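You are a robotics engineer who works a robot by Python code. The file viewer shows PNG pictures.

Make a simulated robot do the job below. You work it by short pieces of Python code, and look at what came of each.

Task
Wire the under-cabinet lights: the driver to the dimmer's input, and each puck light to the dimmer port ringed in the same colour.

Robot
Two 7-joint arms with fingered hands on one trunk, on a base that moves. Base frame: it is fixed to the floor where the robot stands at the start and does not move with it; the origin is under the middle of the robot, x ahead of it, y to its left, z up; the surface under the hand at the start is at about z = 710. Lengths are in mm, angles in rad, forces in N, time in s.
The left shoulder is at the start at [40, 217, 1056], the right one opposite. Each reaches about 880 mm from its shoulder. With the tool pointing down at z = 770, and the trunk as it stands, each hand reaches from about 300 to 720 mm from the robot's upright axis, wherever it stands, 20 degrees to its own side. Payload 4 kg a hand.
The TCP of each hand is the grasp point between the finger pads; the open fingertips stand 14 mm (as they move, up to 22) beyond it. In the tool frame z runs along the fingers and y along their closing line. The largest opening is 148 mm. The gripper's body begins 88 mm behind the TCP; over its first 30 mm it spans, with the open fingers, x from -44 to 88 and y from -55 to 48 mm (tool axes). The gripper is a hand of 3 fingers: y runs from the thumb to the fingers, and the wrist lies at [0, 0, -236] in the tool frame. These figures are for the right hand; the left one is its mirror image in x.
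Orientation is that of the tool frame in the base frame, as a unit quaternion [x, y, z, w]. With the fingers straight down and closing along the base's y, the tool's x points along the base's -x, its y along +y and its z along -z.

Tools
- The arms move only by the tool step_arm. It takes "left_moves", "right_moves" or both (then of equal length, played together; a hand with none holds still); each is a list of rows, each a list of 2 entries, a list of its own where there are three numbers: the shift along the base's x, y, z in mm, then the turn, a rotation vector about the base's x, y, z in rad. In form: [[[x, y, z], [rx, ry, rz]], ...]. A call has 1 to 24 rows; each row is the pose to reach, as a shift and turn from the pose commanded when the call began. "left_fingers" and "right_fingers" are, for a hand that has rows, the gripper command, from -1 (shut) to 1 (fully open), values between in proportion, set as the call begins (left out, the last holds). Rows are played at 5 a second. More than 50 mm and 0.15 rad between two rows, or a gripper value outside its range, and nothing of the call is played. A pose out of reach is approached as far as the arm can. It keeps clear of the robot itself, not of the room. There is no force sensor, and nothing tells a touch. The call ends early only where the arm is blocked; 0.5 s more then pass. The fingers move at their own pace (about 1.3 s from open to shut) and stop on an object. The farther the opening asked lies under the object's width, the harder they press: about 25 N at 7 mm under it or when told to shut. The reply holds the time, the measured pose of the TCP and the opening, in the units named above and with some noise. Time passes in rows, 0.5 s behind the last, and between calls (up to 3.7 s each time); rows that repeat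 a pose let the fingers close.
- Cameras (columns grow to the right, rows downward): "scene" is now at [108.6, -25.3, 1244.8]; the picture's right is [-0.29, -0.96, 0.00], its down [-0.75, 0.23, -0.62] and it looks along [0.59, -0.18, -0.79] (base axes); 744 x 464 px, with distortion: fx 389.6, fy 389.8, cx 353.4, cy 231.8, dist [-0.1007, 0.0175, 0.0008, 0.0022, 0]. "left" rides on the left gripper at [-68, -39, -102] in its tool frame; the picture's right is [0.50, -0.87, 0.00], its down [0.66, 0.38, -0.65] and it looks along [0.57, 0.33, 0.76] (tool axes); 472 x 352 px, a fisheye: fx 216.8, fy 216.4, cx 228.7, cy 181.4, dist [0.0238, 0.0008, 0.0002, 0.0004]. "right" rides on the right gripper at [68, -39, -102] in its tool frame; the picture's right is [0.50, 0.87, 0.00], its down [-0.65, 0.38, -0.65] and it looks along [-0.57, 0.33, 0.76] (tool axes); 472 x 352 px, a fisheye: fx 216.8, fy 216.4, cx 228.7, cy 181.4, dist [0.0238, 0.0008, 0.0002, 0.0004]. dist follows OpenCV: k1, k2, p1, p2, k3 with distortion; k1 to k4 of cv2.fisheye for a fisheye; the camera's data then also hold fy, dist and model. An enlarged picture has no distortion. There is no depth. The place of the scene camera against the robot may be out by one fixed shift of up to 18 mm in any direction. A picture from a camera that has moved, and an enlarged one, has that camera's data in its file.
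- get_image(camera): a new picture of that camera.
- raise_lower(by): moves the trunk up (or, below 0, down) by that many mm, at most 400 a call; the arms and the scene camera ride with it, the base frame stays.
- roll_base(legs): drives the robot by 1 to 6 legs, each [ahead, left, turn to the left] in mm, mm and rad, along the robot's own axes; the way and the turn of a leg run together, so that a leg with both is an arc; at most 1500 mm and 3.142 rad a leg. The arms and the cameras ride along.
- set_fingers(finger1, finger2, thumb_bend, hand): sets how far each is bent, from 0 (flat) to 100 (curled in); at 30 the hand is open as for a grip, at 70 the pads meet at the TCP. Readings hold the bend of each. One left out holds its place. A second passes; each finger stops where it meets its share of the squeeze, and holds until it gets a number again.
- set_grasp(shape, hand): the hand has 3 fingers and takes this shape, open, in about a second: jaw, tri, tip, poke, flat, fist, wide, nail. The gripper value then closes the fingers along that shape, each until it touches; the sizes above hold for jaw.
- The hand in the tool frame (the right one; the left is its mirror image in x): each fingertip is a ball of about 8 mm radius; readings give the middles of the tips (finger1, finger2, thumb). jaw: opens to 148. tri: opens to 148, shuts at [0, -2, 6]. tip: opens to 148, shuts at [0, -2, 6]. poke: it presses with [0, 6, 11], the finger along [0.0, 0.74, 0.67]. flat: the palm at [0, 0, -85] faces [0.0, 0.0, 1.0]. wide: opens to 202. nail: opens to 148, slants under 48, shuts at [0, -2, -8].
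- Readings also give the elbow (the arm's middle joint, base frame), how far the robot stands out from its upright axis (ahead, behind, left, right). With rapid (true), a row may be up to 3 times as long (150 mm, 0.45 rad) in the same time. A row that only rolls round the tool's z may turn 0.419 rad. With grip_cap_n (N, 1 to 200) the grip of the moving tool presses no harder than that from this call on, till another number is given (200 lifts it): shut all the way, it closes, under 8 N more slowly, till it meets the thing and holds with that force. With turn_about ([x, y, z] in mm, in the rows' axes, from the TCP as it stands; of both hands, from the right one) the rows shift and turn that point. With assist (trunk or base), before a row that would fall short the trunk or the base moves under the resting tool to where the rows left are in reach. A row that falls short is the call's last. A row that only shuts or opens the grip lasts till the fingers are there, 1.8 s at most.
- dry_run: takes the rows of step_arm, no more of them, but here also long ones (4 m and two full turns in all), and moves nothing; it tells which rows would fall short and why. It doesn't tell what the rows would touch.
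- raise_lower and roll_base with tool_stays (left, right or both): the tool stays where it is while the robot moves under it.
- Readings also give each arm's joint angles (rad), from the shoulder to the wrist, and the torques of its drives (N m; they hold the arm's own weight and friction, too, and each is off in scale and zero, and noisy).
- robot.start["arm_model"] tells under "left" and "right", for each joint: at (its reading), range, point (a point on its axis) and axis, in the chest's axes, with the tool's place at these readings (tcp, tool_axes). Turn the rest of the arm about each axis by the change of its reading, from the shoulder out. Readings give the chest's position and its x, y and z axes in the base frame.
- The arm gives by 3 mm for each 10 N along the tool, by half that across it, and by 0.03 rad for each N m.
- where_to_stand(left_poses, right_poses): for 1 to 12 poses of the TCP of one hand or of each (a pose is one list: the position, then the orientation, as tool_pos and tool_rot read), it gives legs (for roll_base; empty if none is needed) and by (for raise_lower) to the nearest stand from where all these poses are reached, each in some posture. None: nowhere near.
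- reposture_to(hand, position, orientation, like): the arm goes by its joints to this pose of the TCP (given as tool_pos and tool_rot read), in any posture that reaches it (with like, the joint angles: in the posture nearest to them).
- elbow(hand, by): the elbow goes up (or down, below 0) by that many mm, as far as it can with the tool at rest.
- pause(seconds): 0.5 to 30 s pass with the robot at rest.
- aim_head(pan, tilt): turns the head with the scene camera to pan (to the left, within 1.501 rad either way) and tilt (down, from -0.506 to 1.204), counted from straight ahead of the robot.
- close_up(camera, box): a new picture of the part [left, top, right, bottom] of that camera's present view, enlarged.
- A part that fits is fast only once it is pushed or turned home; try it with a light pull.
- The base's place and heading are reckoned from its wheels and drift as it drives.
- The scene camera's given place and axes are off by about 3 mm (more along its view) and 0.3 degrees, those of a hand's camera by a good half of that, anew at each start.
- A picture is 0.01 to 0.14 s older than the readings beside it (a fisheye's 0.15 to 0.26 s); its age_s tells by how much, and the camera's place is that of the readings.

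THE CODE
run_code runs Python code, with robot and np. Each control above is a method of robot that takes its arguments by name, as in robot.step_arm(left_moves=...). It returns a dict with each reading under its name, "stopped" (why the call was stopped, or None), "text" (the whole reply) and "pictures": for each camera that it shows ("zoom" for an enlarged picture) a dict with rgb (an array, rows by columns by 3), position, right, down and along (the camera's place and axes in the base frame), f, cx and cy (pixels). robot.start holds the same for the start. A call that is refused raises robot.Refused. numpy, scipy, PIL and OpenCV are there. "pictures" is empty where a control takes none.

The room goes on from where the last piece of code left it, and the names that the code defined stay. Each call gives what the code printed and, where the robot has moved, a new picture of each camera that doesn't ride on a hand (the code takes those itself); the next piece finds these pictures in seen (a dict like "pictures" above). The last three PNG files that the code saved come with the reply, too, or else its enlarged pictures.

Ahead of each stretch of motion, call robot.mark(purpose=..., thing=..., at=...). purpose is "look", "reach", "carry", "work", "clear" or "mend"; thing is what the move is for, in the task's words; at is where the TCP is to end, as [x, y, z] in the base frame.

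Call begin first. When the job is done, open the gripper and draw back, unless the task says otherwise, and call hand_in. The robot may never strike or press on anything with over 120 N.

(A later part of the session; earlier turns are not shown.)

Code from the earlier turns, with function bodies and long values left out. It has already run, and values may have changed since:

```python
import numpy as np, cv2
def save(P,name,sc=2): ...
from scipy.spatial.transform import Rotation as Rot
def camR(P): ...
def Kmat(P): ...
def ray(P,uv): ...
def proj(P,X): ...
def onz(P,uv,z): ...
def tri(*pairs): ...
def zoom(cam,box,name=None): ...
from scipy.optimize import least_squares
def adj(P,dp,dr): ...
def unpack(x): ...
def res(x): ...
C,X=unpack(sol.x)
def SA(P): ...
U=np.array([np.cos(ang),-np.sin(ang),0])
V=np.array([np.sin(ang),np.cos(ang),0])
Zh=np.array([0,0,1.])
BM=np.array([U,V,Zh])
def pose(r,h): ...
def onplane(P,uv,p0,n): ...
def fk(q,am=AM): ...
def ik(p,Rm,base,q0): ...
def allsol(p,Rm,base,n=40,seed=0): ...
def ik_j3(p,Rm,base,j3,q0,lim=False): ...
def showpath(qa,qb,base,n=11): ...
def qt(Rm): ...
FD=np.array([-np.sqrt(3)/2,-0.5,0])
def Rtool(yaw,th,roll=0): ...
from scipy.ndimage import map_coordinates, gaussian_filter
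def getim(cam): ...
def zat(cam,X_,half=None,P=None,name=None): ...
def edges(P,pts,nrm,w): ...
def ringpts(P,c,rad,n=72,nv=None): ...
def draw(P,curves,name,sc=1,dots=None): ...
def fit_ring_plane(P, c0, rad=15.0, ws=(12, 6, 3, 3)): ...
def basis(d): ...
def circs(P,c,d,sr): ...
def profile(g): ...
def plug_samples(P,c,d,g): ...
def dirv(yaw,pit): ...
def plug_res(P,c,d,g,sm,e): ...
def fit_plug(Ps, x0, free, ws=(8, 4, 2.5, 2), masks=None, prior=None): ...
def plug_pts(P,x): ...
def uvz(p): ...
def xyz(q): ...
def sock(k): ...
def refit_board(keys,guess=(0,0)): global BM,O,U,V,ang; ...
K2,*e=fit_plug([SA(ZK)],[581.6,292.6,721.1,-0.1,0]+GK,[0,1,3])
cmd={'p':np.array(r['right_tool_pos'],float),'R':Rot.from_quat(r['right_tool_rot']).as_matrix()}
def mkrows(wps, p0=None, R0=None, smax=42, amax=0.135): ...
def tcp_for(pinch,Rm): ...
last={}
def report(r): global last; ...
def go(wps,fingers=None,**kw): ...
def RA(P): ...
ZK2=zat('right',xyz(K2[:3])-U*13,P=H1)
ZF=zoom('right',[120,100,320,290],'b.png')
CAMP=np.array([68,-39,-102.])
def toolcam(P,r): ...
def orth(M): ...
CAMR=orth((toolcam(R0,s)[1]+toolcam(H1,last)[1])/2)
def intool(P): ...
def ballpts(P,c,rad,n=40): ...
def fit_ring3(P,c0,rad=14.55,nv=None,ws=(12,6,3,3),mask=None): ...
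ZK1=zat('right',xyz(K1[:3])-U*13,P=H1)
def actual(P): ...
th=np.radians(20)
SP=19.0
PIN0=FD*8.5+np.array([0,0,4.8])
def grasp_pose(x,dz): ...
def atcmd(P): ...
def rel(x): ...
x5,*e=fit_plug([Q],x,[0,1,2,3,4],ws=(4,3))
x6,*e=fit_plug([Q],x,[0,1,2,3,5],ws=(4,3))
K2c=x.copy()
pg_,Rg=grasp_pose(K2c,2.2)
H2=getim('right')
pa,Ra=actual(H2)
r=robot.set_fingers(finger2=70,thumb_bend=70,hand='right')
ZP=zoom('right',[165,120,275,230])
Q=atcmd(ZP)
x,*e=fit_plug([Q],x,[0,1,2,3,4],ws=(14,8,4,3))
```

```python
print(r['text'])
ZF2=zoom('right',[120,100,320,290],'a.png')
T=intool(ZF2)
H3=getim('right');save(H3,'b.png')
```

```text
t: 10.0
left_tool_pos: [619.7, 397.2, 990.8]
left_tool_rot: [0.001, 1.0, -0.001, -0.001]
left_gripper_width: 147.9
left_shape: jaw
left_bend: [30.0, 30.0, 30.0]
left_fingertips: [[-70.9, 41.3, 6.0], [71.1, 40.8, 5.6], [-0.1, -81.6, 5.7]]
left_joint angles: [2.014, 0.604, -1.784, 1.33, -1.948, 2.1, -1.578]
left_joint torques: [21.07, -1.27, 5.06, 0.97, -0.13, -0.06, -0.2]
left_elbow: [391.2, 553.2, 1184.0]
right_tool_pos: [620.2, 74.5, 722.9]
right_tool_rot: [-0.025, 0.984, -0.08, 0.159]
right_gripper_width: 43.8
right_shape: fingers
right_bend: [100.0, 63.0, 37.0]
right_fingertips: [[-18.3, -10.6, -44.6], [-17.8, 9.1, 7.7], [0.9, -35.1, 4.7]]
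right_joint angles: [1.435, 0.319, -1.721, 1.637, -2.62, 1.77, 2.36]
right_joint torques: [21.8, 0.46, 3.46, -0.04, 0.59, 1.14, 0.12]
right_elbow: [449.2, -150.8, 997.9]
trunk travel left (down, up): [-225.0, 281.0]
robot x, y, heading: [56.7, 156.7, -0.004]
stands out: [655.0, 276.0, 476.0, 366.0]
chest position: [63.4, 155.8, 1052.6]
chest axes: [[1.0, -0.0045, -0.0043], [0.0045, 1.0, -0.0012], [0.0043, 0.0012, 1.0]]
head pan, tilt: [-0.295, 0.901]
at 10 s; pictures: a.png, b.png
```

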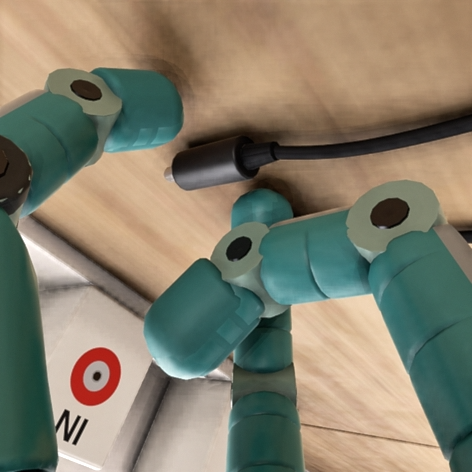

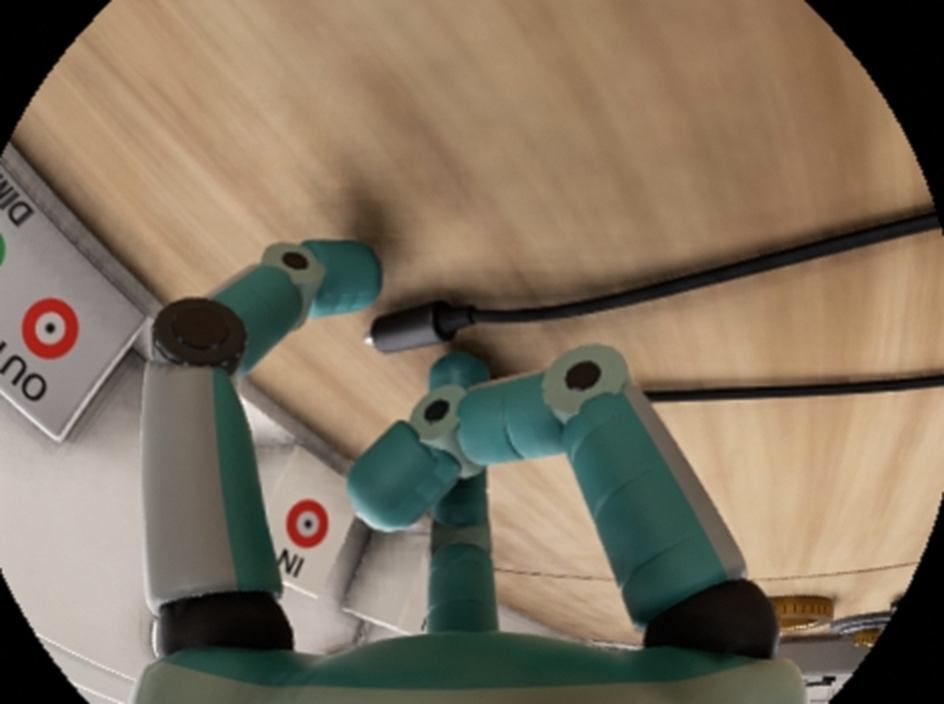

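```python
robot.mark(purpose='mend',thing='black driver cable, first plug',at=[float(v) for v in cmd['p']+Zh*3])
r=go([(cmd['p']+Zh*3,cmd['R'])])
ZP=zoom('right',[165,120,275,230]);Q=atcmd(ZP)
x,*e=fit_plug([Q],K2c,[0,1,2,3],ws=(20,14,8,4,3));print(x,e,rel(x))
draw(ZP,[plug_pts(Q,x)],'a.png',2);
r=robot.set_fingers(finger2=70,thumb_bend=70,hand='right');report(r)
ZP=zoom('right',[165,120,275,230],'b.png')
```

```text
t 10.3 stopped None | tcp uvz [549.92 298.78 723.  ] meas-cmd [-0.82  3.68  0.93] rot err mrad [10.75 -6.84  1.13]
  bend [100.0, 63.0, 37.0] w 43.8 tips [[-18.3, -10.6, -44.6], [-17.8, 9.1, 7.7], [0.9, -35.1, 4.7]]
  q [1.436, 0.319, -1.721, 1.637, -2.618, 1.772, 2.356] tq [23.34, 1.08, 4.14, -0.16, 0.5, 1.0, 0.12] elbow [474.93  26.28 997.9 ] chest z 1052.5
[579.86 288.84 717.33  -0.09   0.     6.78  26.     2.6    9.5 ] [0.31, 47] [19.94  3.63  3.14]
t 11.8 stopped None | tcp uvz [550.31 299.69 726.  ] meas-cmd [-0.43  4.59  3.93] rot err mrad [  8.27 -10.25  -1.28]
  bend [100.0, 63.0, 87.0] w 31.5 tips [[-18.3, -10.6, -44.6], [-16.7, 9.2, 8.8], [0.1, 12.0, -8.5]]
  q [1.44, 0.319, -1.721, 1.635, -2.616, 1.773, 2.354] tq [20.65, 0.89, 3.51, 0.52, 0.65, 1.09, 0.18] elbow [ 473.05   28.01 1004.8 ] chest z 1052.5
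at 12 s; pictures: scene, a.png, b.png
```

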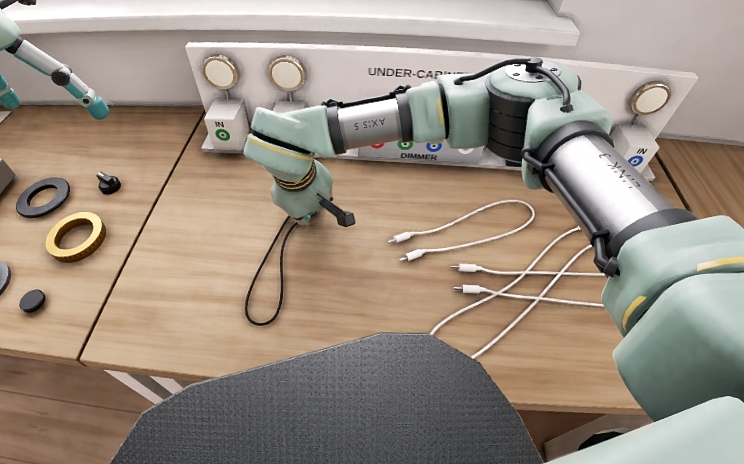

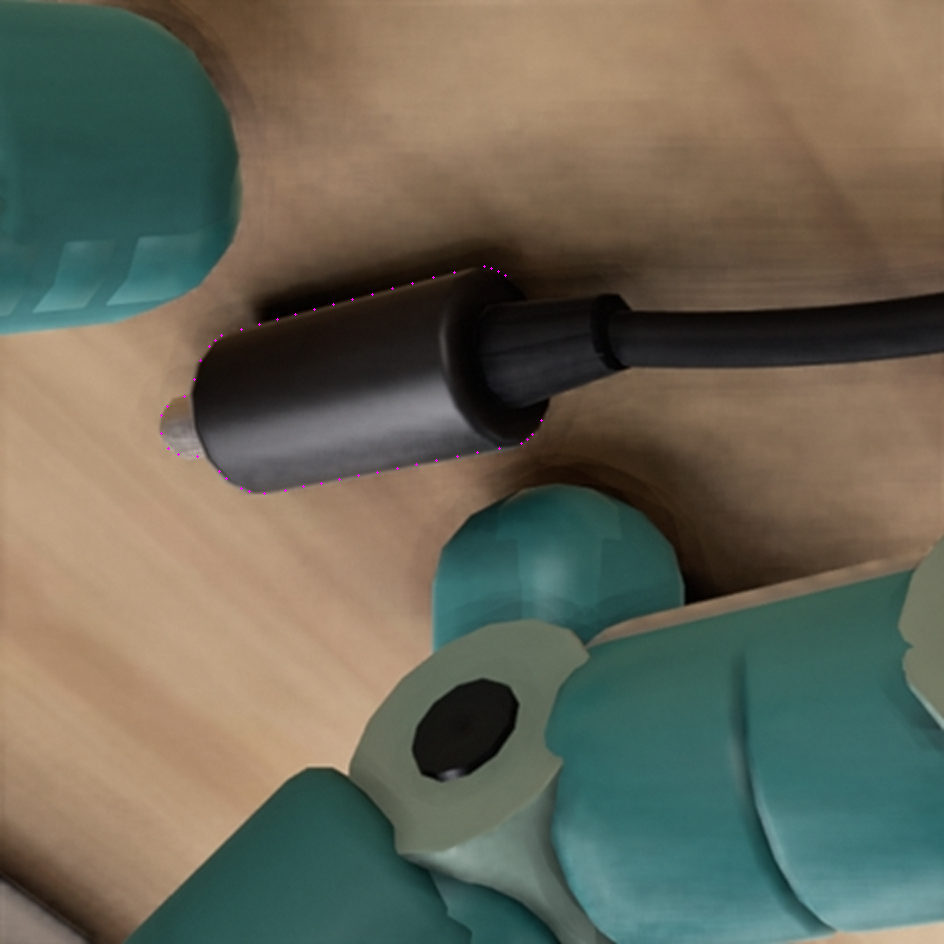

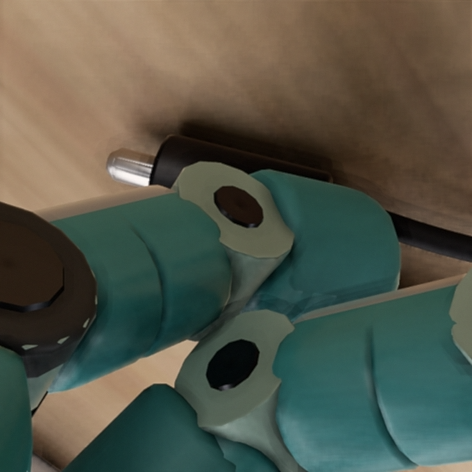

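```python
ZF3=zoom('right',[120,100,320,290],'a.png')
H3=getim('right');save(H3,'b.png')
ZH=zat('scene',xyz(K2[:3])-U*25-C['s'][0],half=55,name='c.png')
T=intool(ZF3)
for Z in (ZF,ZF2):
    pass
for nm,Z,a,b_ in [('62',ZF,(133,106.5),(27,166)),('37',ZF2,(87,89.5),(-22,160))]:
    T=intool(Z);print(nm,onplane(T,a,np.array([9.5,0,0.]),np.array([1.,0,0])),onplane(T,b_,np.array([13,0,0.]),np.array([1.,0,0])))
```

```text
62 [  9.5  -39.44 -10.54] [ 13.   -50.46 -45.45]
37 [  9.5  -49.77 -12.21] [ 13.   -56.6  -48.07]
at 12 s; pictures: a.png, b.png, c.png
```

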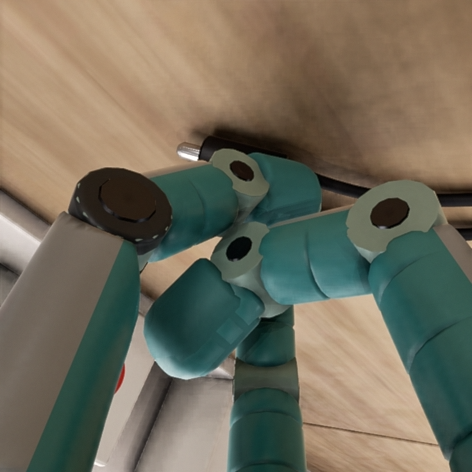

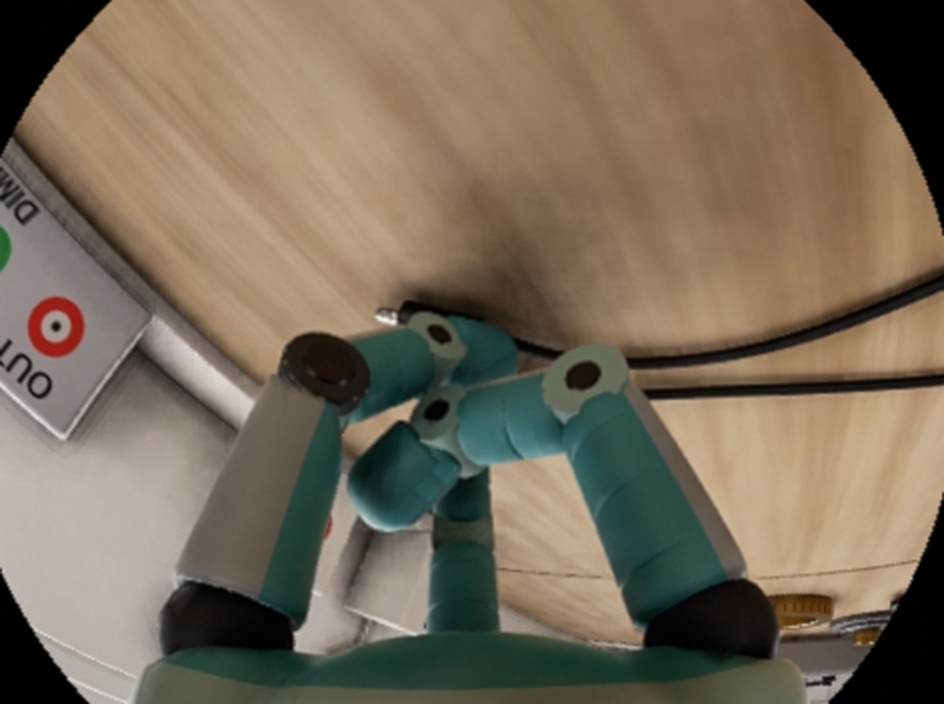

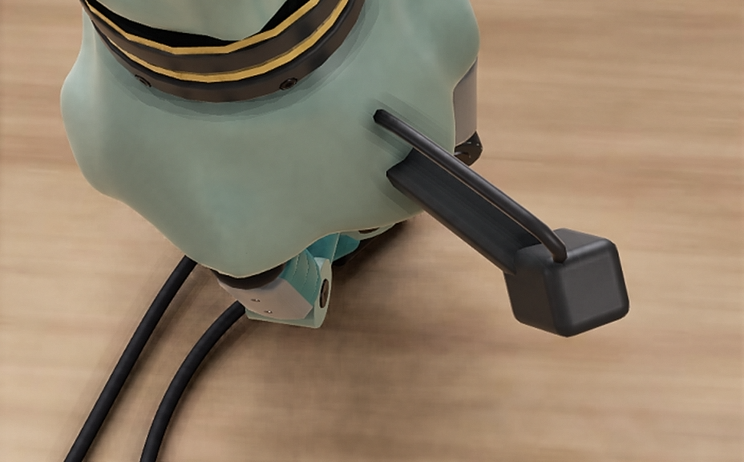

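```python
robot.mark(purpose='mend',thing='black driver cable, first plug',at=[float(v) for v in cmd['p']+Zh*25])
r=go([(cmd['p']+Zh*25,cmd['R'],13)])
r=robot.set_fingers(finger2=62,thumb_bend=45,hand='right');report(r)
ZF4=zoom('right',[120,100,320,290],'a.png')
```

```text
t 13.0 stopped None | tcp uvz [549.68 296.42 747.8 ] meas-cmd [-1.06  1.32  0.73] rot err mrad [ 0.74 -2.79 -2.72]
  bend [100.0, 67.0, 71.0] w 34.1 tips [[-18.3, -10.6, -44.6], [-10.3, 7.1, 7.0], [0.5, -1.7, -0.4]]
  q [1.484, 0.325, -1.71, 1.658, -2.585, 1.813, 2.334] tq [29.34, 0.16, 6.2, 0.13, -0.12, 0.08, 0.21] elbow [ 474.52   27.84 1019.3 ] chest z 1052.5
t 14.5 stopped None | tcp uvz [549.63 296.29 747.9 ] meas-cmd [-1.12  1.19  0.83] rot err mrad [ 0.74 -2.79 -2.72]
  bend [100.0, 62.0, 40.0] w 45.6 tips [[-18.3, -10.6, -44.6], [-20.0, 11.0, 6.2], [0.0, -43.9, 1.2]]
  q [1.484, 0.325, -1.71, 1.658, -2.585, 1.813, 2.334] tq [27.57, -0.45, 6.35, 0.25, -0.22, 0.04, 0.09] elbow [ 474.52   27.84 1019.3 ] chest z 1052.5
at 14 s; pictures: scene, a.png
```

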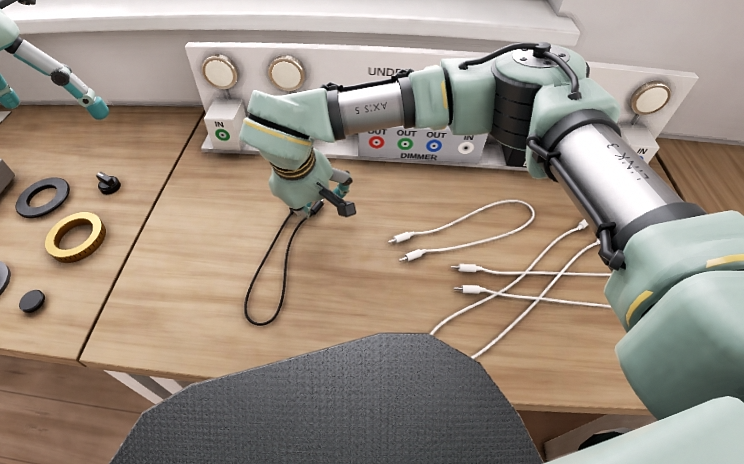

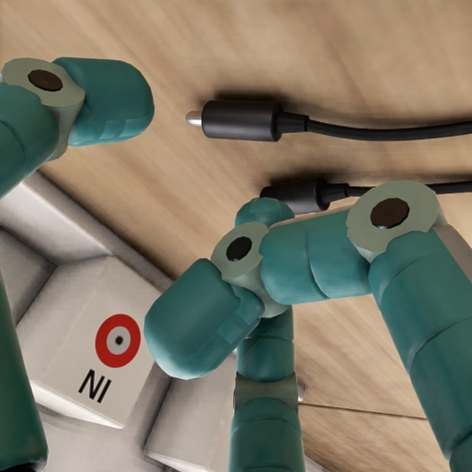

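```python
r=robot.set_fingers(thumb_bend=57,hand='right');report(r)
ZF5=zoom('right',[120,100,320,290],'b.png')
ZP=zoom('right',[165,110,275,220]);Q=atcmd(ZP)
x0=K2c.copy();x0[2]=717
a=uvz(onz(Q,proj(Q,onz(atcmd(ZF4),(208,119),717)),717));b_=uvz(onz(atcmd(ZF4),(308,123),717));print(a,b_)
x0[:3]=a;x0[3]=np.arctan2(*(a-b_)[1::-1])
x,*e=fit_plug([Q],x0,[0,1,2,3],ws=(20,14,8,4,3));print(x,e,rel(x))
draw(ZP,[plug_pts(Q,x)],'a.png',2);
qs={'hover':[1.525,0.351,-1.6,1.709,-2.567,1.965,2.222],'d1':[1.443,0.319,-1.723,1.637,-2.609,1.782,2.351],'d2':[1.436,0.318,-1.724,1.634,-2.616,1.777,2.354],'cl':[1.435,0.319,-1.721,1.637,-2.62,1.77,2.36],'up3':[1.436,0.319,-1.721,1.637,-2.618,1.772,2.356],'cl2':[1.44,0.319,-1.721,1.635,-2.616,1.773,2.354],'up25':[1.484,0.325,-1.71,1.658,-2.585,1.813,2.334]}
for k,q in qs.items(): print(k,fk(np.array(q))[0]@BM.T)
```

```text
t 15.4 stopped None | tcp uvz [549.59 296.38 747.9 ] meas-cmd [-1.16  1.28  0.83] rot err mrad [ 0.74 -2.79 -2.72]
  bend [100.0, 62.0, 57.0] w 34.0 tips [[-18.3, -10.6, -44.6], [-20.0, 11.0, 6.2], [-0.2, -25.3, -1.1]]
  q [1.484, 0.325, -1.71, 1.658, -2.585, 1.813, 2.334] tq [28.37, 0.07, 6.71, -0.24, -0.2, -0.04, 0.16] elbow [ 474.52   27.84 1019.3 ] chest z 1052.5
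[580.62 286.88 717.  ] [546.24 302.77 717.  ]
[578.08 286.17 719.04  -0.43   0.     6.78  26.     2.6    9.5 ] [0.21, 38] [19.5  -0.13 26.43]
hover [ 533.19  126.46 -250.08]
d1 [ 544.67  131.02 -321.82]
d2 [ 545.    131.36 -325.11]
cl [ 545.47  133.42 -324.26]
up3 [ 545.21  133.06 -323.94]
cl2 [ 546.55  133.05 -322.07]
up25 [ 544.79  131.4  -299.16]
at 15 s; pictures: scene, b.png, a.png
```

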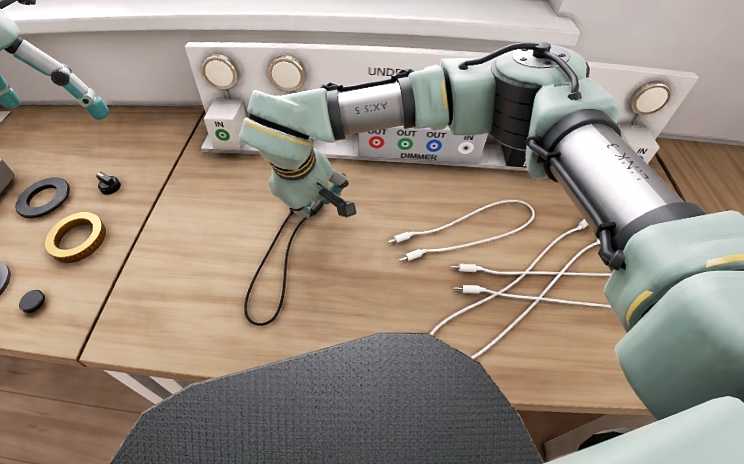

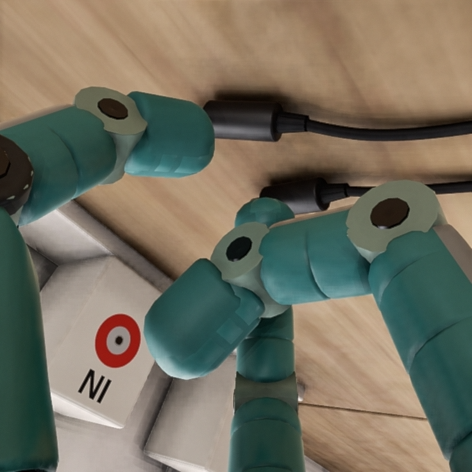

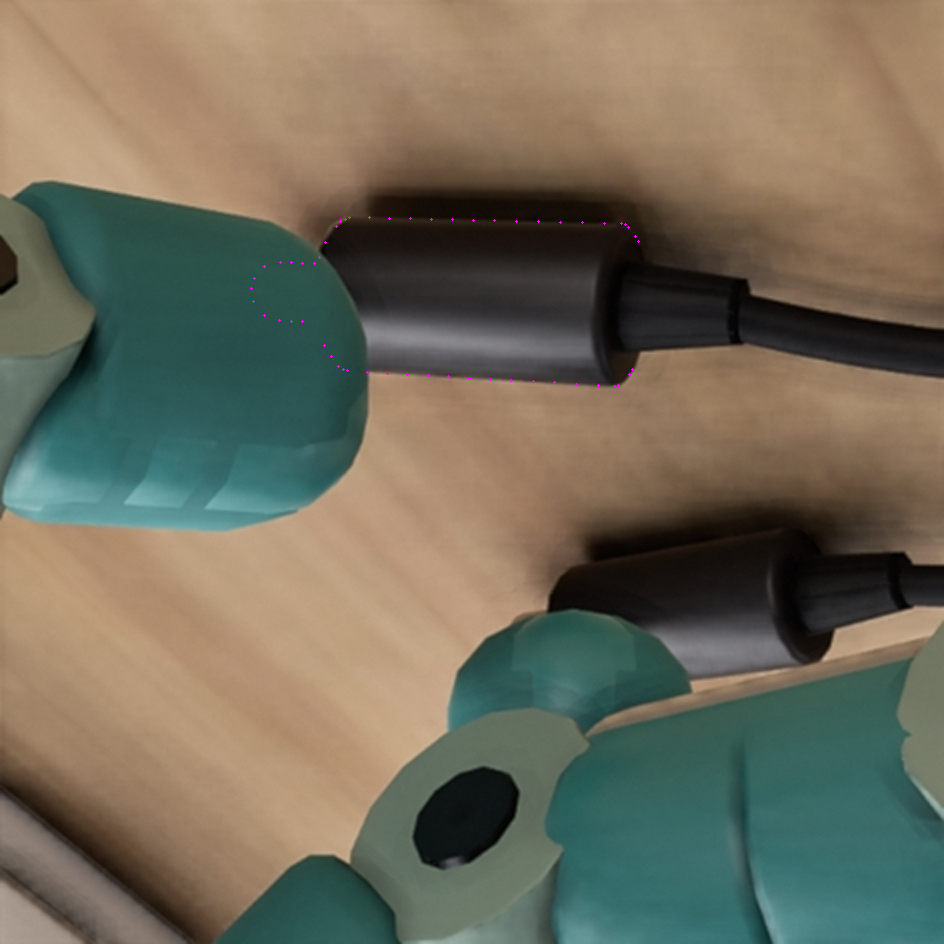

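```python
E2=np.array([-np.sqrt(3)/2,0.5,0]);ET=np.array([0,-1.,0])
def pinchframe(tf,tt,th):
    L=tf-tt;L=L/np.linalg.norm(L);d=np.cos(th)*FD+np.sin(th)*Zh;d=d-L*(d@L);d/=np.linalg.norm(d)
    return (tf+tt)/2,np.array([d,L,np.cross(d,L)]).T     # columns: forward, left, up in the tool frame
PIN0,PF=pinchframe(E2*17+Zh*6.6,ET*17-Zh*0.6,th);print(PIN0,PF,np.linalg.det(PF))
def Rtool(yaw,pit=0,roll=0):
    d=dirv(yaw,pit);l=np.cross(Zh,d);l/=np.linalg.norm(l)
    return Rot.from_rotvec(d*roll).as_matrix()@np.array([d,l,np.cross(d,l)]).T@PF.T
def grasp_pose(x,dz,sp=None):
    Rm=Rtool(x[3]);p=xyz(x[:3])-dirv(x[3],0)*(sp or SP);p[2]=x[2]+dz
    return tcp_for(p,Rm),Rm
# use the unoccluded picture too
Q4=atcmd(ZF4);x,*e=fit_plug([Q,Q4],x,[0,1,2,3],ws=(4,3,2));print(x,e)
x[2]=718.8;x,*e=fit_plug([Q,Q4],x,[0,1,3],ws=(4,3,2));print(x,e);K2c=x.copy()
pg_,Rg=grasp_pose(K2c,3.3)
for t in last['right_fingertips']: print('tip',uvz(pg_+Rg@np.array(t))-[0,0,712])
wp=[(pg_+Zh*15,Rg),(pg_+Zh*4,Rg),(pg_,Rg)]
print(robot.dry_run(right_moves=mkrows(wp))['text'])
```

```text
[-7.36 -4.25  3.  ] [[-0.78 -0.49 -0.4 ]
 [-0.54  0.84  0.03]
 [ 0.32  0.24 -0.92]] 1.0
[578.05 286.05 719.1   -0.44   0.     6.78  26.     2.6    9.5 ] [0.2, 91]
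[578.28 286.2  718.8   -0.44   0.     6.78  26.     2.6    9.5 ] [0.28, 92]
tip [553.11 285.5   57.9 ]
tip [571.84 311.02  12.65]
tip [555.71 272.32  10.41]
every row is in reach
right fingertips at the last pose, as now bent (base frame): [[617.0, 63.0, 769.0], [645.0, 79.0, 724.0], [615.0, 50.0, 722.0]]
at 15 s; pictures: scene
```

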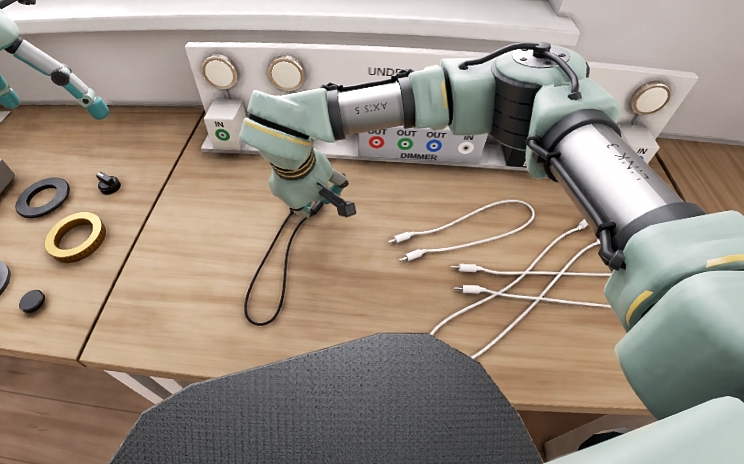

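```python
def settle(t=0.5):
    r=robot.pause(seconds=t);report(r);return r
BOX=[160,115,270,225]
def look_plug(x0,free=(0,1,2,3),name='a.png',ws=(14,8,4,3),box=None,masks=None):
    global ZP,Q
    ZP=zoom('right',box or BOX);Q=atcmd(ZP)
    x,*e=fit_plug([Q],x0,free,ws=ws,masks=masks);print('plug',x[:5],e,'rel',rel(x))
    draw(ZP,[plug_pts(Q,x)],name,2);return x
robot.mark(purpose='reach',thing='black driver cable, first plug',at=[float(v) for v in pg_])
r=go(wp);r=settle()
x=look_plug(K2c)
```

```text
t 16.9 stopped None | tcp uvz [552.34 298.13 720.9 ] meas-cmd [-0.31  0.67 -1.11] rot err mrad [ 4.08 -3.71 -2.65]
  bend [100.0, 62.0, 57.0] w 34.0 tips [[-18.3, -10.6, -44.6], [-20.0, 11.0, 6.2], [-0.2, -25.3, -1.1]]
  q [1.347, 0.387, -1.623, 1.735, -2.772, 1.768, 2.686] tq [26.81, 0.08, 6.53, 0.41, -0.15, 0.02, 0.1] elbow [470.72  -0.07 973.8 ] chest z 1052.5
t 17.4 stopped None | tcp uvz [552.02 298.11 720.6 ] meas-cmd [-0.63  0.65 -1.41] rot err mrad [ 1.79 -4.33 -1.12]
  bend [100.0, 62.0, 57.0] w 34.0 tips [[-18.3, -10.6, -44.6], [-20.0, 11.0, 6.2], [-0.2, -25.3, -1.1]]
  q [1.347, 0.387, -1.625, 1.735, -2.77, 1.77, 2.684] tq [27.78, -0.36, 6.0, 1.15, -0.24, -0.08, 0.18] elbow [470.72  -0.07 973.8 ] chest z 1052.5
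plug [577.96 287.42 719.85  -0.43   0.  ] [0.16, 43] rel [18.2  -0.86  2.25]
at 17 s; pictures: scene, a.png
```

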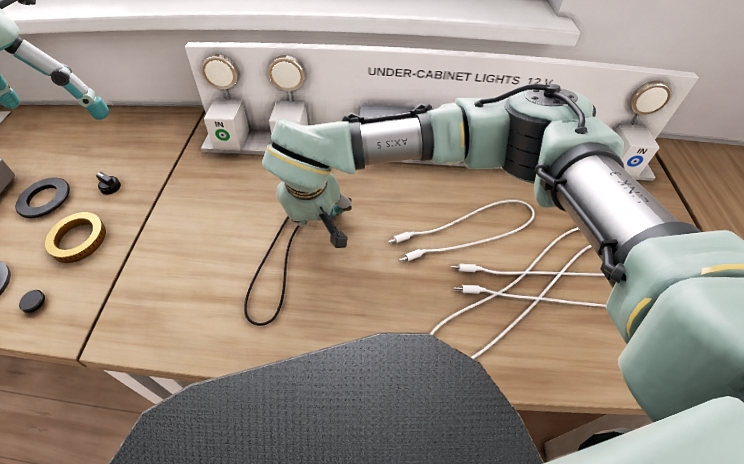

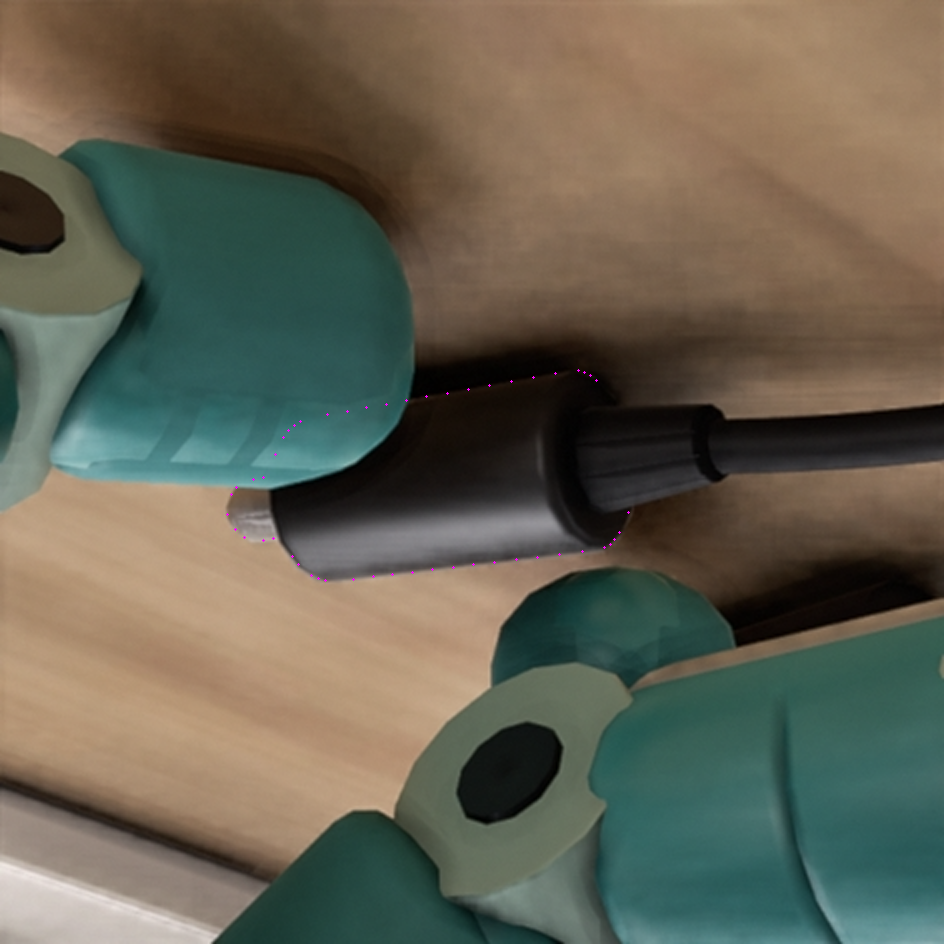

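```python
r=robot.set_fingers(finger2=70,thumb_bend=70,hand='right');report(r)
x=look_plug(x,free=(0,1,2,3,4))
```

```text
t 18.5 stopped None | tcp uvz [551.11 297.96 723.5 ] meas-cmd [-1.54  0.51  1.49] rot err mrad [ 2.67 -6.09 -3.03]
  bend [100.0, 63.0, 70.0] w 36.5 tips [[-18.3, -10.6, -44.6], [-12.2, 11.9, 9.7], [0.0, -6.8, 3.7]]
  q [1.351, 0.387, -1.623, 1.737, -2.77, 1.772, 2.684] tq [24.38, -0.32, 5.23, 0.65, 0.01, -0.13, 0.18] elbow [473.41   1.01 977.4 ] chest z 1052.6
plug [585.64 288.79 717.66  -0.51   0.02] [0.54, 27] rel [24.02 -7.11  5.  ]
at 19 s; pictures: scene, a.png
```

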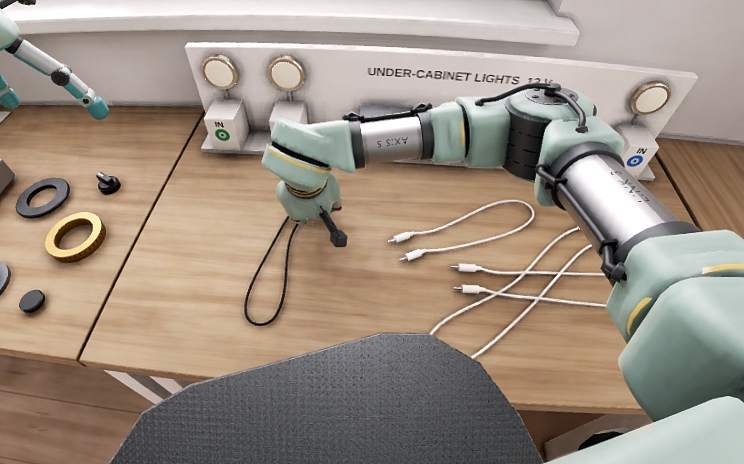

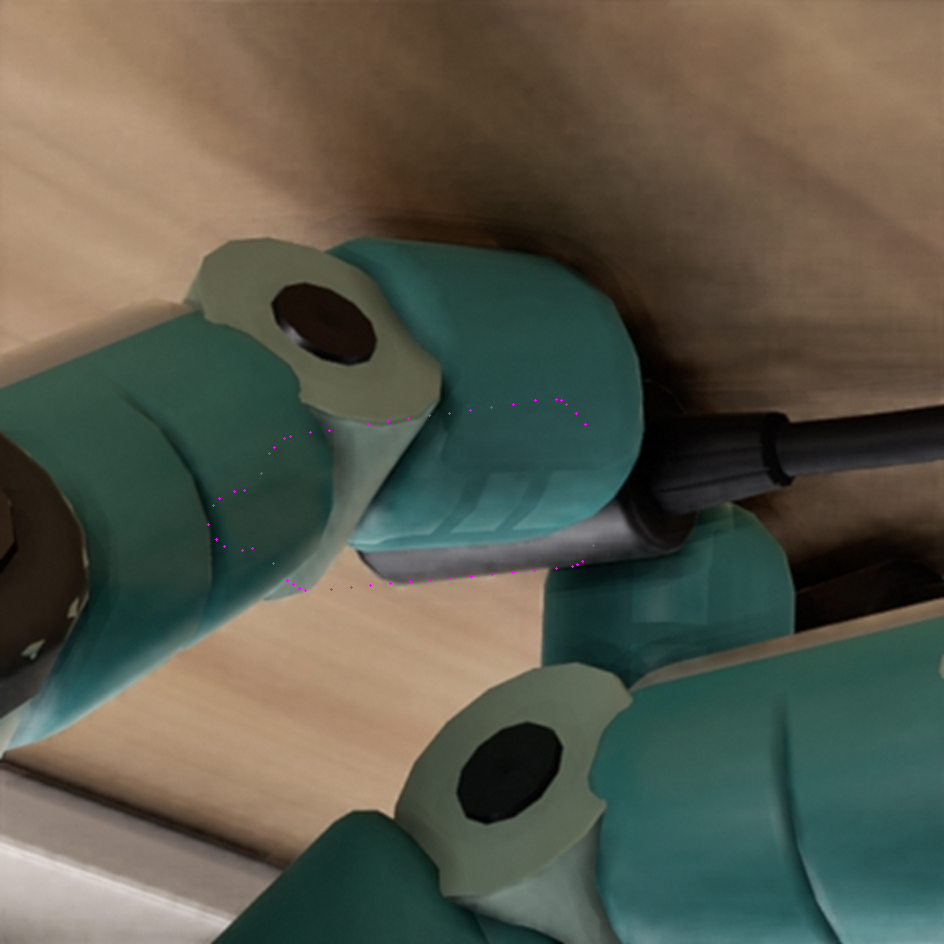

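```python
robot.mark(purpose='carry',thing='black driver cable, first plug, to the dimmer input',at=[float(v) for v in sock('in')-U*27])
r=go([(cmd['p']+Zh*8,cmd['R']),(cmd['p']+Zh*20,cmd['R']),(cmd['p']+Zh*50,cmd['R'])]);r=settle()
ZP=zoom('right',BOX,'a.png');ZF6=zoom('right',[120,100,320,290],'b.png')
ZH=zat('scene',cmd['p']-C['s'][0],half=50,name='c.png')
```

```text
t 19.8 stopped None | tcp uvz [552.54 299.5  770.8 ] meas-cmd [-0.11  2.05 -1.21] rot err mrad [ 1.07 -0.02 -2.86]
  bend [100.0, 64.0, 70.0] w 37.2 tips [[-18.3, -10.6, -44.6], [-12.1, 12.4, 10.7], [0.3, -8.4, 3.5]]
  q [1.45, 0.393, -1.614, 1.772, -2.691, 1.824, 2.662] tq [28.87, 0.63, 6.71, 0.97, -0.19, 0.01, 0.26] elbow [ 478.69    2.91 1009.7 ] chest z 1053.5
t 20.3 stopped None | tcp uvz [552.43 299.24 771.2 ] meas-cmd [-0.22  1.79 -0.81] rot err mrad [ 1.79 -4.33 -1.12]
  bend [100.0, 64.0, 70.0] w 37.2 tips [[-18.3, -10.6, -44.6], [-12.1, 12.4, 10.7], [0.3, -8.4, 3.5]]
  q [1.452, 0.393, -1.614, 1.772, -2.693, 1.826, 2.662] tq [27.96, 0.74, 5.96, 0.29, -0.32, -0.18, 0.21] elbow [ 478.69    2.91 1009.7 ] chest z 1053.5
at 20 s; pictures: scene, a.png, b.png, c.png
```

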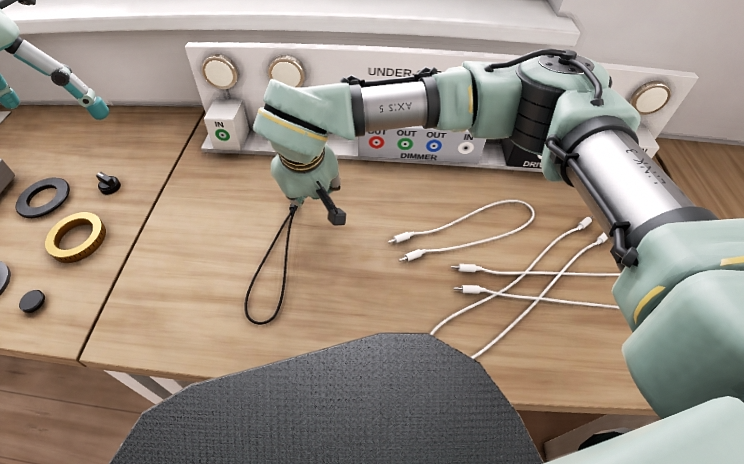

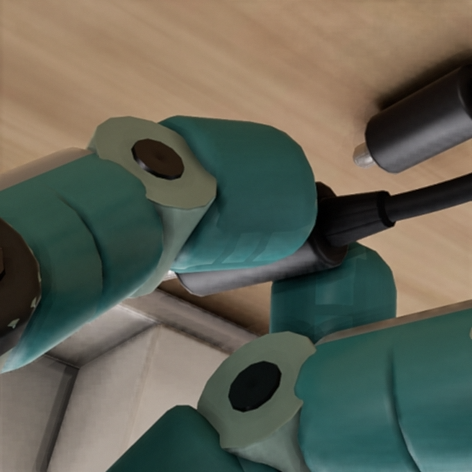

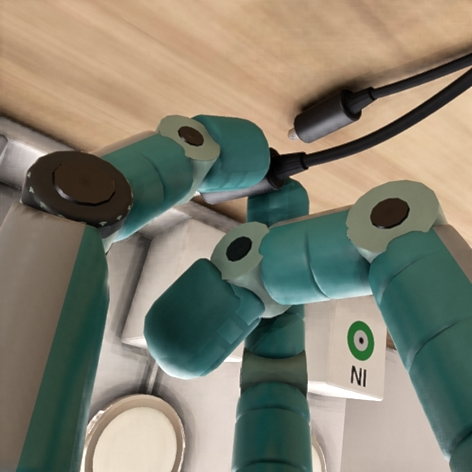

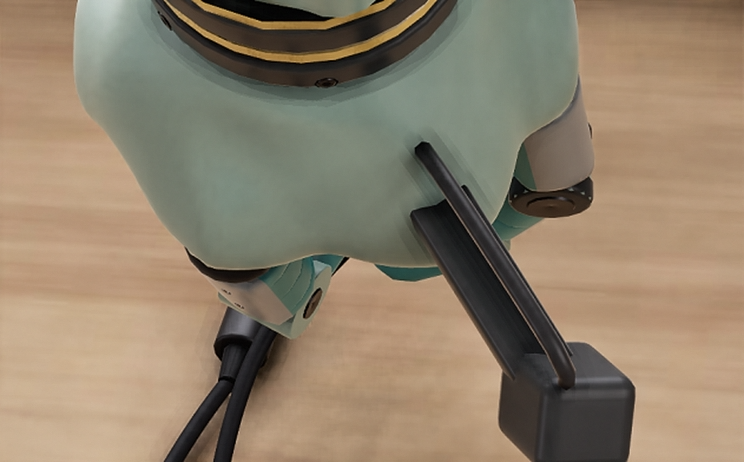

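```python
ZP=zoom('right',[182,140,262,220]);Q=atcmd(ZP);save(ZP,'a.png')
PL=getim('left');print(proj(PL,cmd['p']));save(PL,'c.png')
ZL=zat('left',cmd['p'],half=30,P=PL);save(ZL,'b.png');print(ZL['f'],proj(ZL,cmd['p']))
```

```text
[407.48   3.97]
338.4 [249.46 225.02]
at 20 s; pictures: a.png, c.png, b.png
```

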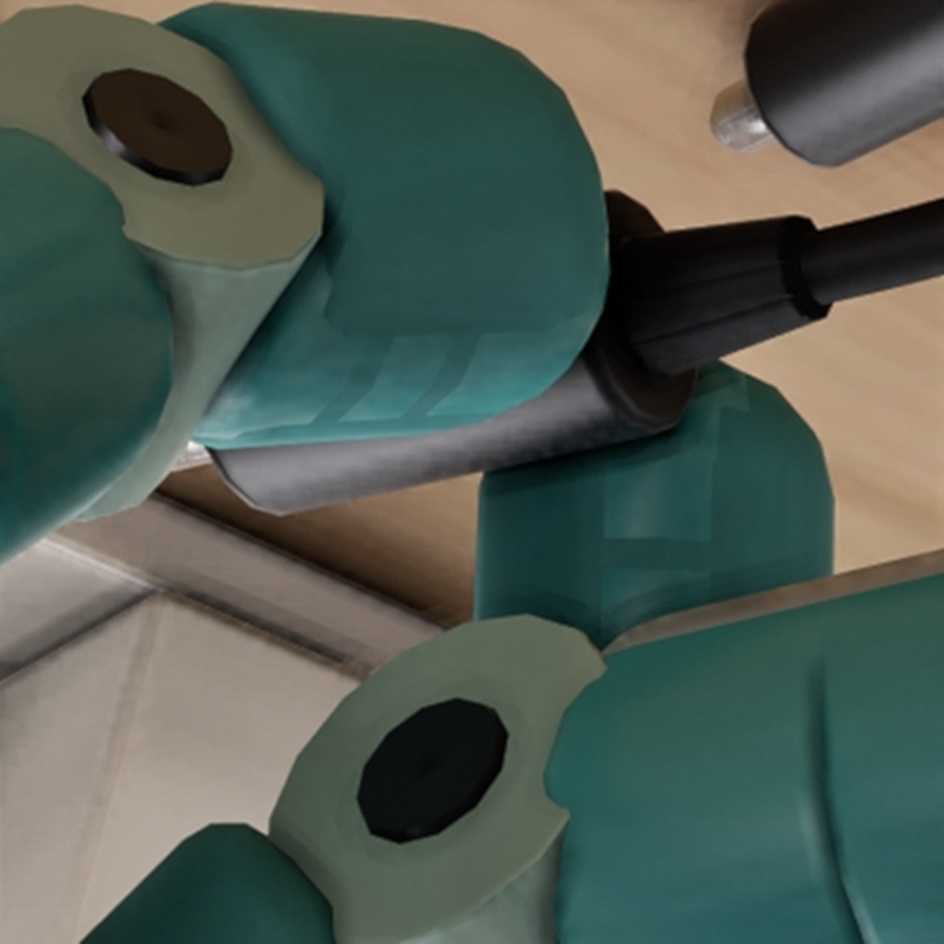

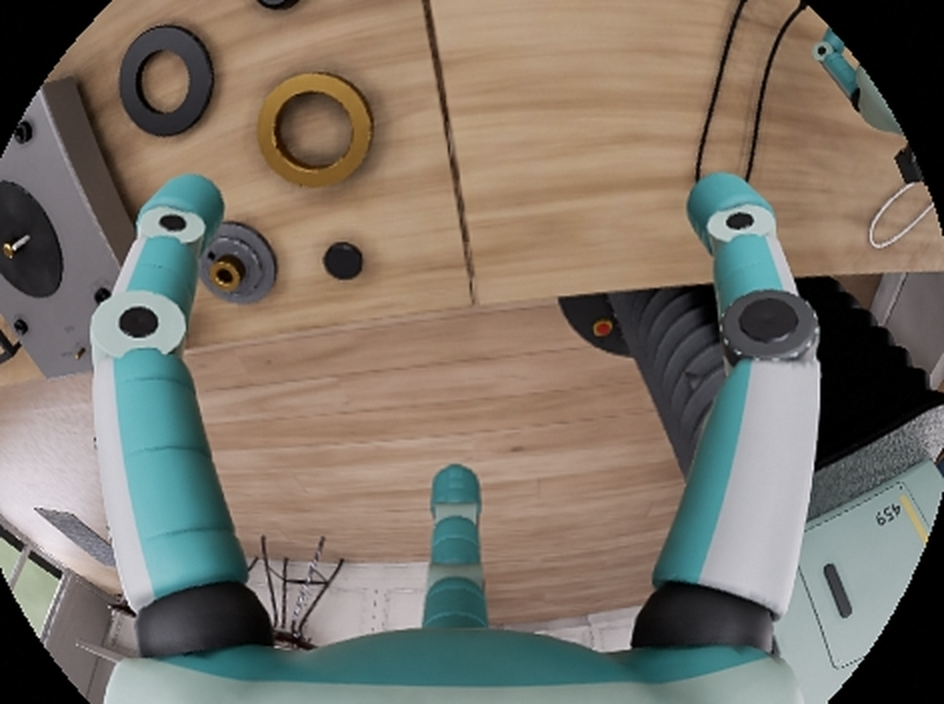

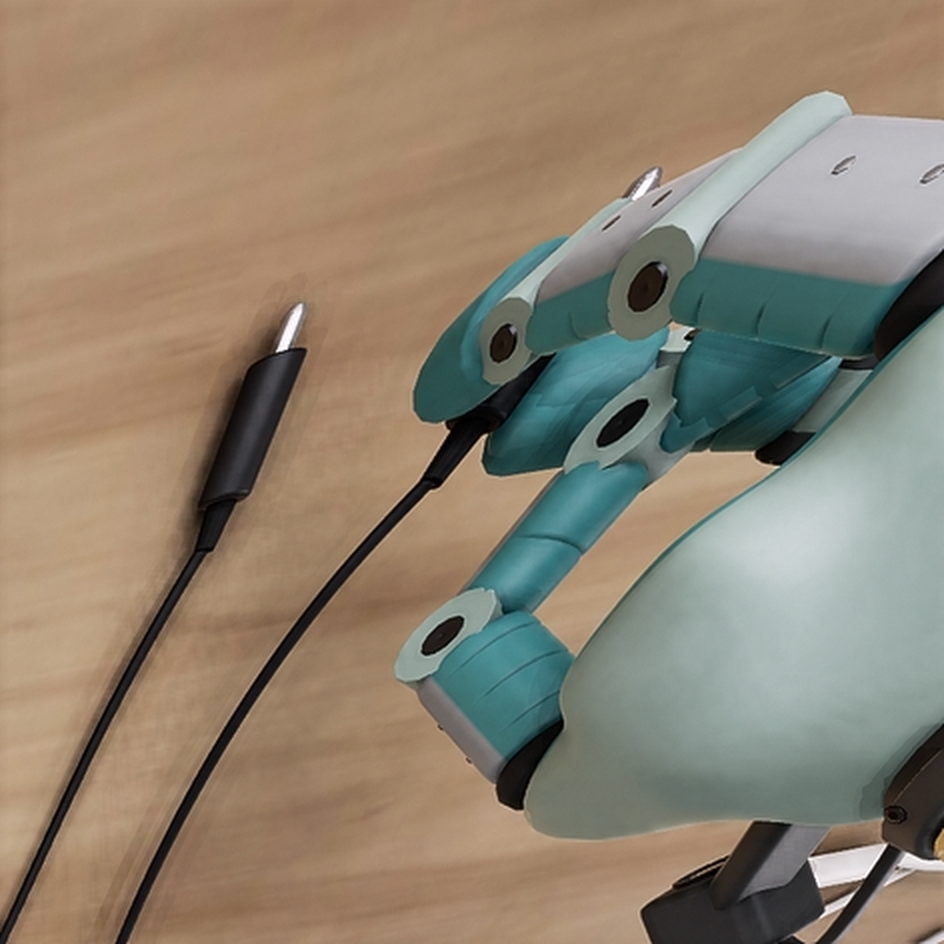

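```python
def profile(g):
    rb,Lb,rp,Lp,r1,r2,Lr=g;bf=0.3;br=1.0
    body=[(0,rb-bf),(-bf,rb)]+[(-t,rb) for t in np.linspace(1.5,Lb-2,12)]+[(-Lb+br,rb),(-Lb+0.3*br,rb-0.3*br),(-Lb,rb-br)]
    pin=[(t,rp) for t in np.linspace(0,Lp-rp,7)]+[(Lp-rp+rp*np.sin(a),rp*np.cos(a)) for a in (0.5,1.0,1.45)]
    rel_=[(-Lb-t*Lr,r1+(r2-r1)*t) for t in np.linspace(0,1,7)]
    return np.array(body+pin+rel_),[range(0,17),range(17,27),range(27,34)]
def isfinger(P,pts):
    if '_sm' not in P: P['_sm']=gaussian_filter(P['rgb'].astype(float),(0.7,0.7,0))
    im=P['_sm'];pts=np.atleast_2d(pts)
    c=np.stack([map_coordinates(im[...,k],[pts[:,1],pts[:,0]],order=1,mode='nearest') for k in range(3)],-1)
    return c[:,1]-c[:,0]>1.5
def plug_samples(P,c,d,g):
    sr,parts=profile(g);cs=circs(P,c,d,sr)
    hull=[cv2.convexHull(cs[list(p)].reshape(-1,2).astype(np.float32)) for p in parts]
    ax=cs[0].mean(0)-cs[16].mean(0);ax/=np.linalg.norm(ax);px=np.array([-ax[1],ax[0]])
    S_=[]
    for i in list(range(2,14))+list(range(18,24))+list(range(28,33)):
        S_+=[((i,i),px),((i,i),-px)]
    for a in np.linspace(0.15,np.pi-0.15,19):
        n=np.cos(a)*px+np.sin(a)*ax;S_+=[((0,1),n),((14,16),-n)]
    for a in np.linspace(0.5,np.pi-0.5,7): S_.append(((23,26),np.cos(a)*px+np.sin(a)*ax))
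    for a in (0.35,np.pi-0.35): S_.append(((33,33),-(np.cos(a)*px+np.sin(a)*ax)))
    out=[]
    for (i,j),n in S_:
        pp=cs[i:j+1].reshape(-1,2);p=pp[np.argmax(pp@n)];me=0 if i<17 else 1 if i<27 else 2
        if any(cv2.pointPolygonTest(h,(float(p[0]),float(p[1])),True)>-2 for k,h in enumerate(hull) if k!=me): continue
        out.append((i,j,n,p))
    return out
XS=np.array([1,1,1,.03,.03,1,1,1,1,1,1,1.])
def fit_plug(Ps,x0,free,ws=(8,4,2.5,2),masks=None,prior=None,shift=(),cov=False):
    x=np.array(x0,float);free=list(free);nf=len(free);sh=np.zeros(2*len(shift))
    def cams(sh):
        out=list(Ps)
        for m,k in enumerate(shift):
            edges(Ps[k],np.zeros((1,2)),np.ones((1,2)),2);q=dict(Ps[k]);q['cx']=q['cx']+sh[2*m];q['cy']=q['cy']+sh[2*m+1];out[k]=q
        return out
    for w in ws:
        D=[]
        for k,P in enumerate(cams(sh)):
            sm=plug_samples(P,xyz(x[:3]),dirv(*x[3:5]),x[5:])
            if masks and masks[k] is not None: sm=[t for t in sm if masks[k](t[3])]
            p=np.array([t[3] for t in sm]);n=np.array([t[2] for t in sm])
            e,gm=edges(P,p,n,w);ok=(gm>5)&~isfinger(P,e-3*n)&~isfinger(P,p-(2+w/2)*n)
            D.append(([t for t,o in zip(sm,ok) if o],e[ok]))
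        def f(y):
            xx=x.copy();xx[free]=y[:nf]
            rr=np.concatenate([plug_res(P,xyz(xx[:3]),dirv(*xx[3:5]),xx[5:],sm,e) for P,(sm,e) in zip(cams(y[nf:]),D)])
            return rr if prior is None else np.r_[rr,prior(xx)]
        so=least_squares(f,np.r_[x[free],sh],loss='cauchy',f_scale=max(0.6,w/5),x_scale=np.r_[XS[free],np.ones(len(sh))]);x[free]=so.x[:nf];sh=so.x[nf:]
    fit_plug.edges=[e for sm,e in D];fit_plug.cams=cams(sh)
    fit_plug.sd=np.sqrt(np.diag(np.linalg.pinv(so.jac.T@so.jac)))*0.4
    return x,round(float(np.median(abs(so.fun))),2),len(so.fun)
GK=[6.78,26.,2.6,9.5,4.3,3.0,10.]
xx,*e=fit_plug([ZK2],[579.05,293.48,718.5,-0.09,0]+GK,[0,1,2,3,5,7,8,9,10,11],ws=(6,4,3));print(xx,e)
yy,*e=fit_plug([ZK1],[582.3,333.3,719,-0.09,0]+GK,[0,1,2,3,5,7,8,9,10,11],ws=(6,4,3));print(yy,e)
draw(ZK2,[plug_pts(ZK2,xx)],'a.png',2)
GK=[6.77,26.,2.6,9.5]+list((xx[9:]+yy[9:])/2)
# first guess of the held plug from clicks
pt,e1=tri((Q,(72,222)),(ZL,(328.5,85)));pr_,e2=tri((Q,(405,134)),(ZL,(215,241)));print(uvz(pt),e1,uvz(pr_),e2,np.linalg.norm(pt-pr_))
d=(pt-pr_)/np.linalg.norm(pt-pr_);c=pr_+d*36
x0=np.r_[uvz(c),np.arctan2(d@V,d@U),np.arcsin(d[2]),GK];print(x0)
x,*e=fit_plug([Q],x0,[0,1,2,3,4],ws=(20,12,8,4,3,2));print(x[:5],e,rel(x),fit_plug.sd)
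draw(ZP,[plug_pts(Q,x)],'b.png',2,dots=fit_plug.edges);
```

```text
[578.63 293.29 718.97  -0.09   0.     6.74  26.     2.05   9.81   3.83   2.75  10.06] [0.3, 78]
[582.04 333.26 719.11  -0.09   0.     6.79  26.     2.4    9.64   3.87   2.8    9.61] [0.25, 74]
[590.73 290.64 768.86] [1.5, 1.5] [548.71 308.23 764.74] [2.3, 2.3] 45.7343723473031
[581.79 294.39 767.99  -0.4    0.09   6.77  26.     2.6    9.5    3.85   2.77   9.84]
[576.82 293.01 768.87  -0.39   0.07] [0.44, 39] [14.76 -4.84  4.31] [0.48 0.21 0.22 0.01 0.01]
at 20 s; pictures: a.png, b.png
```

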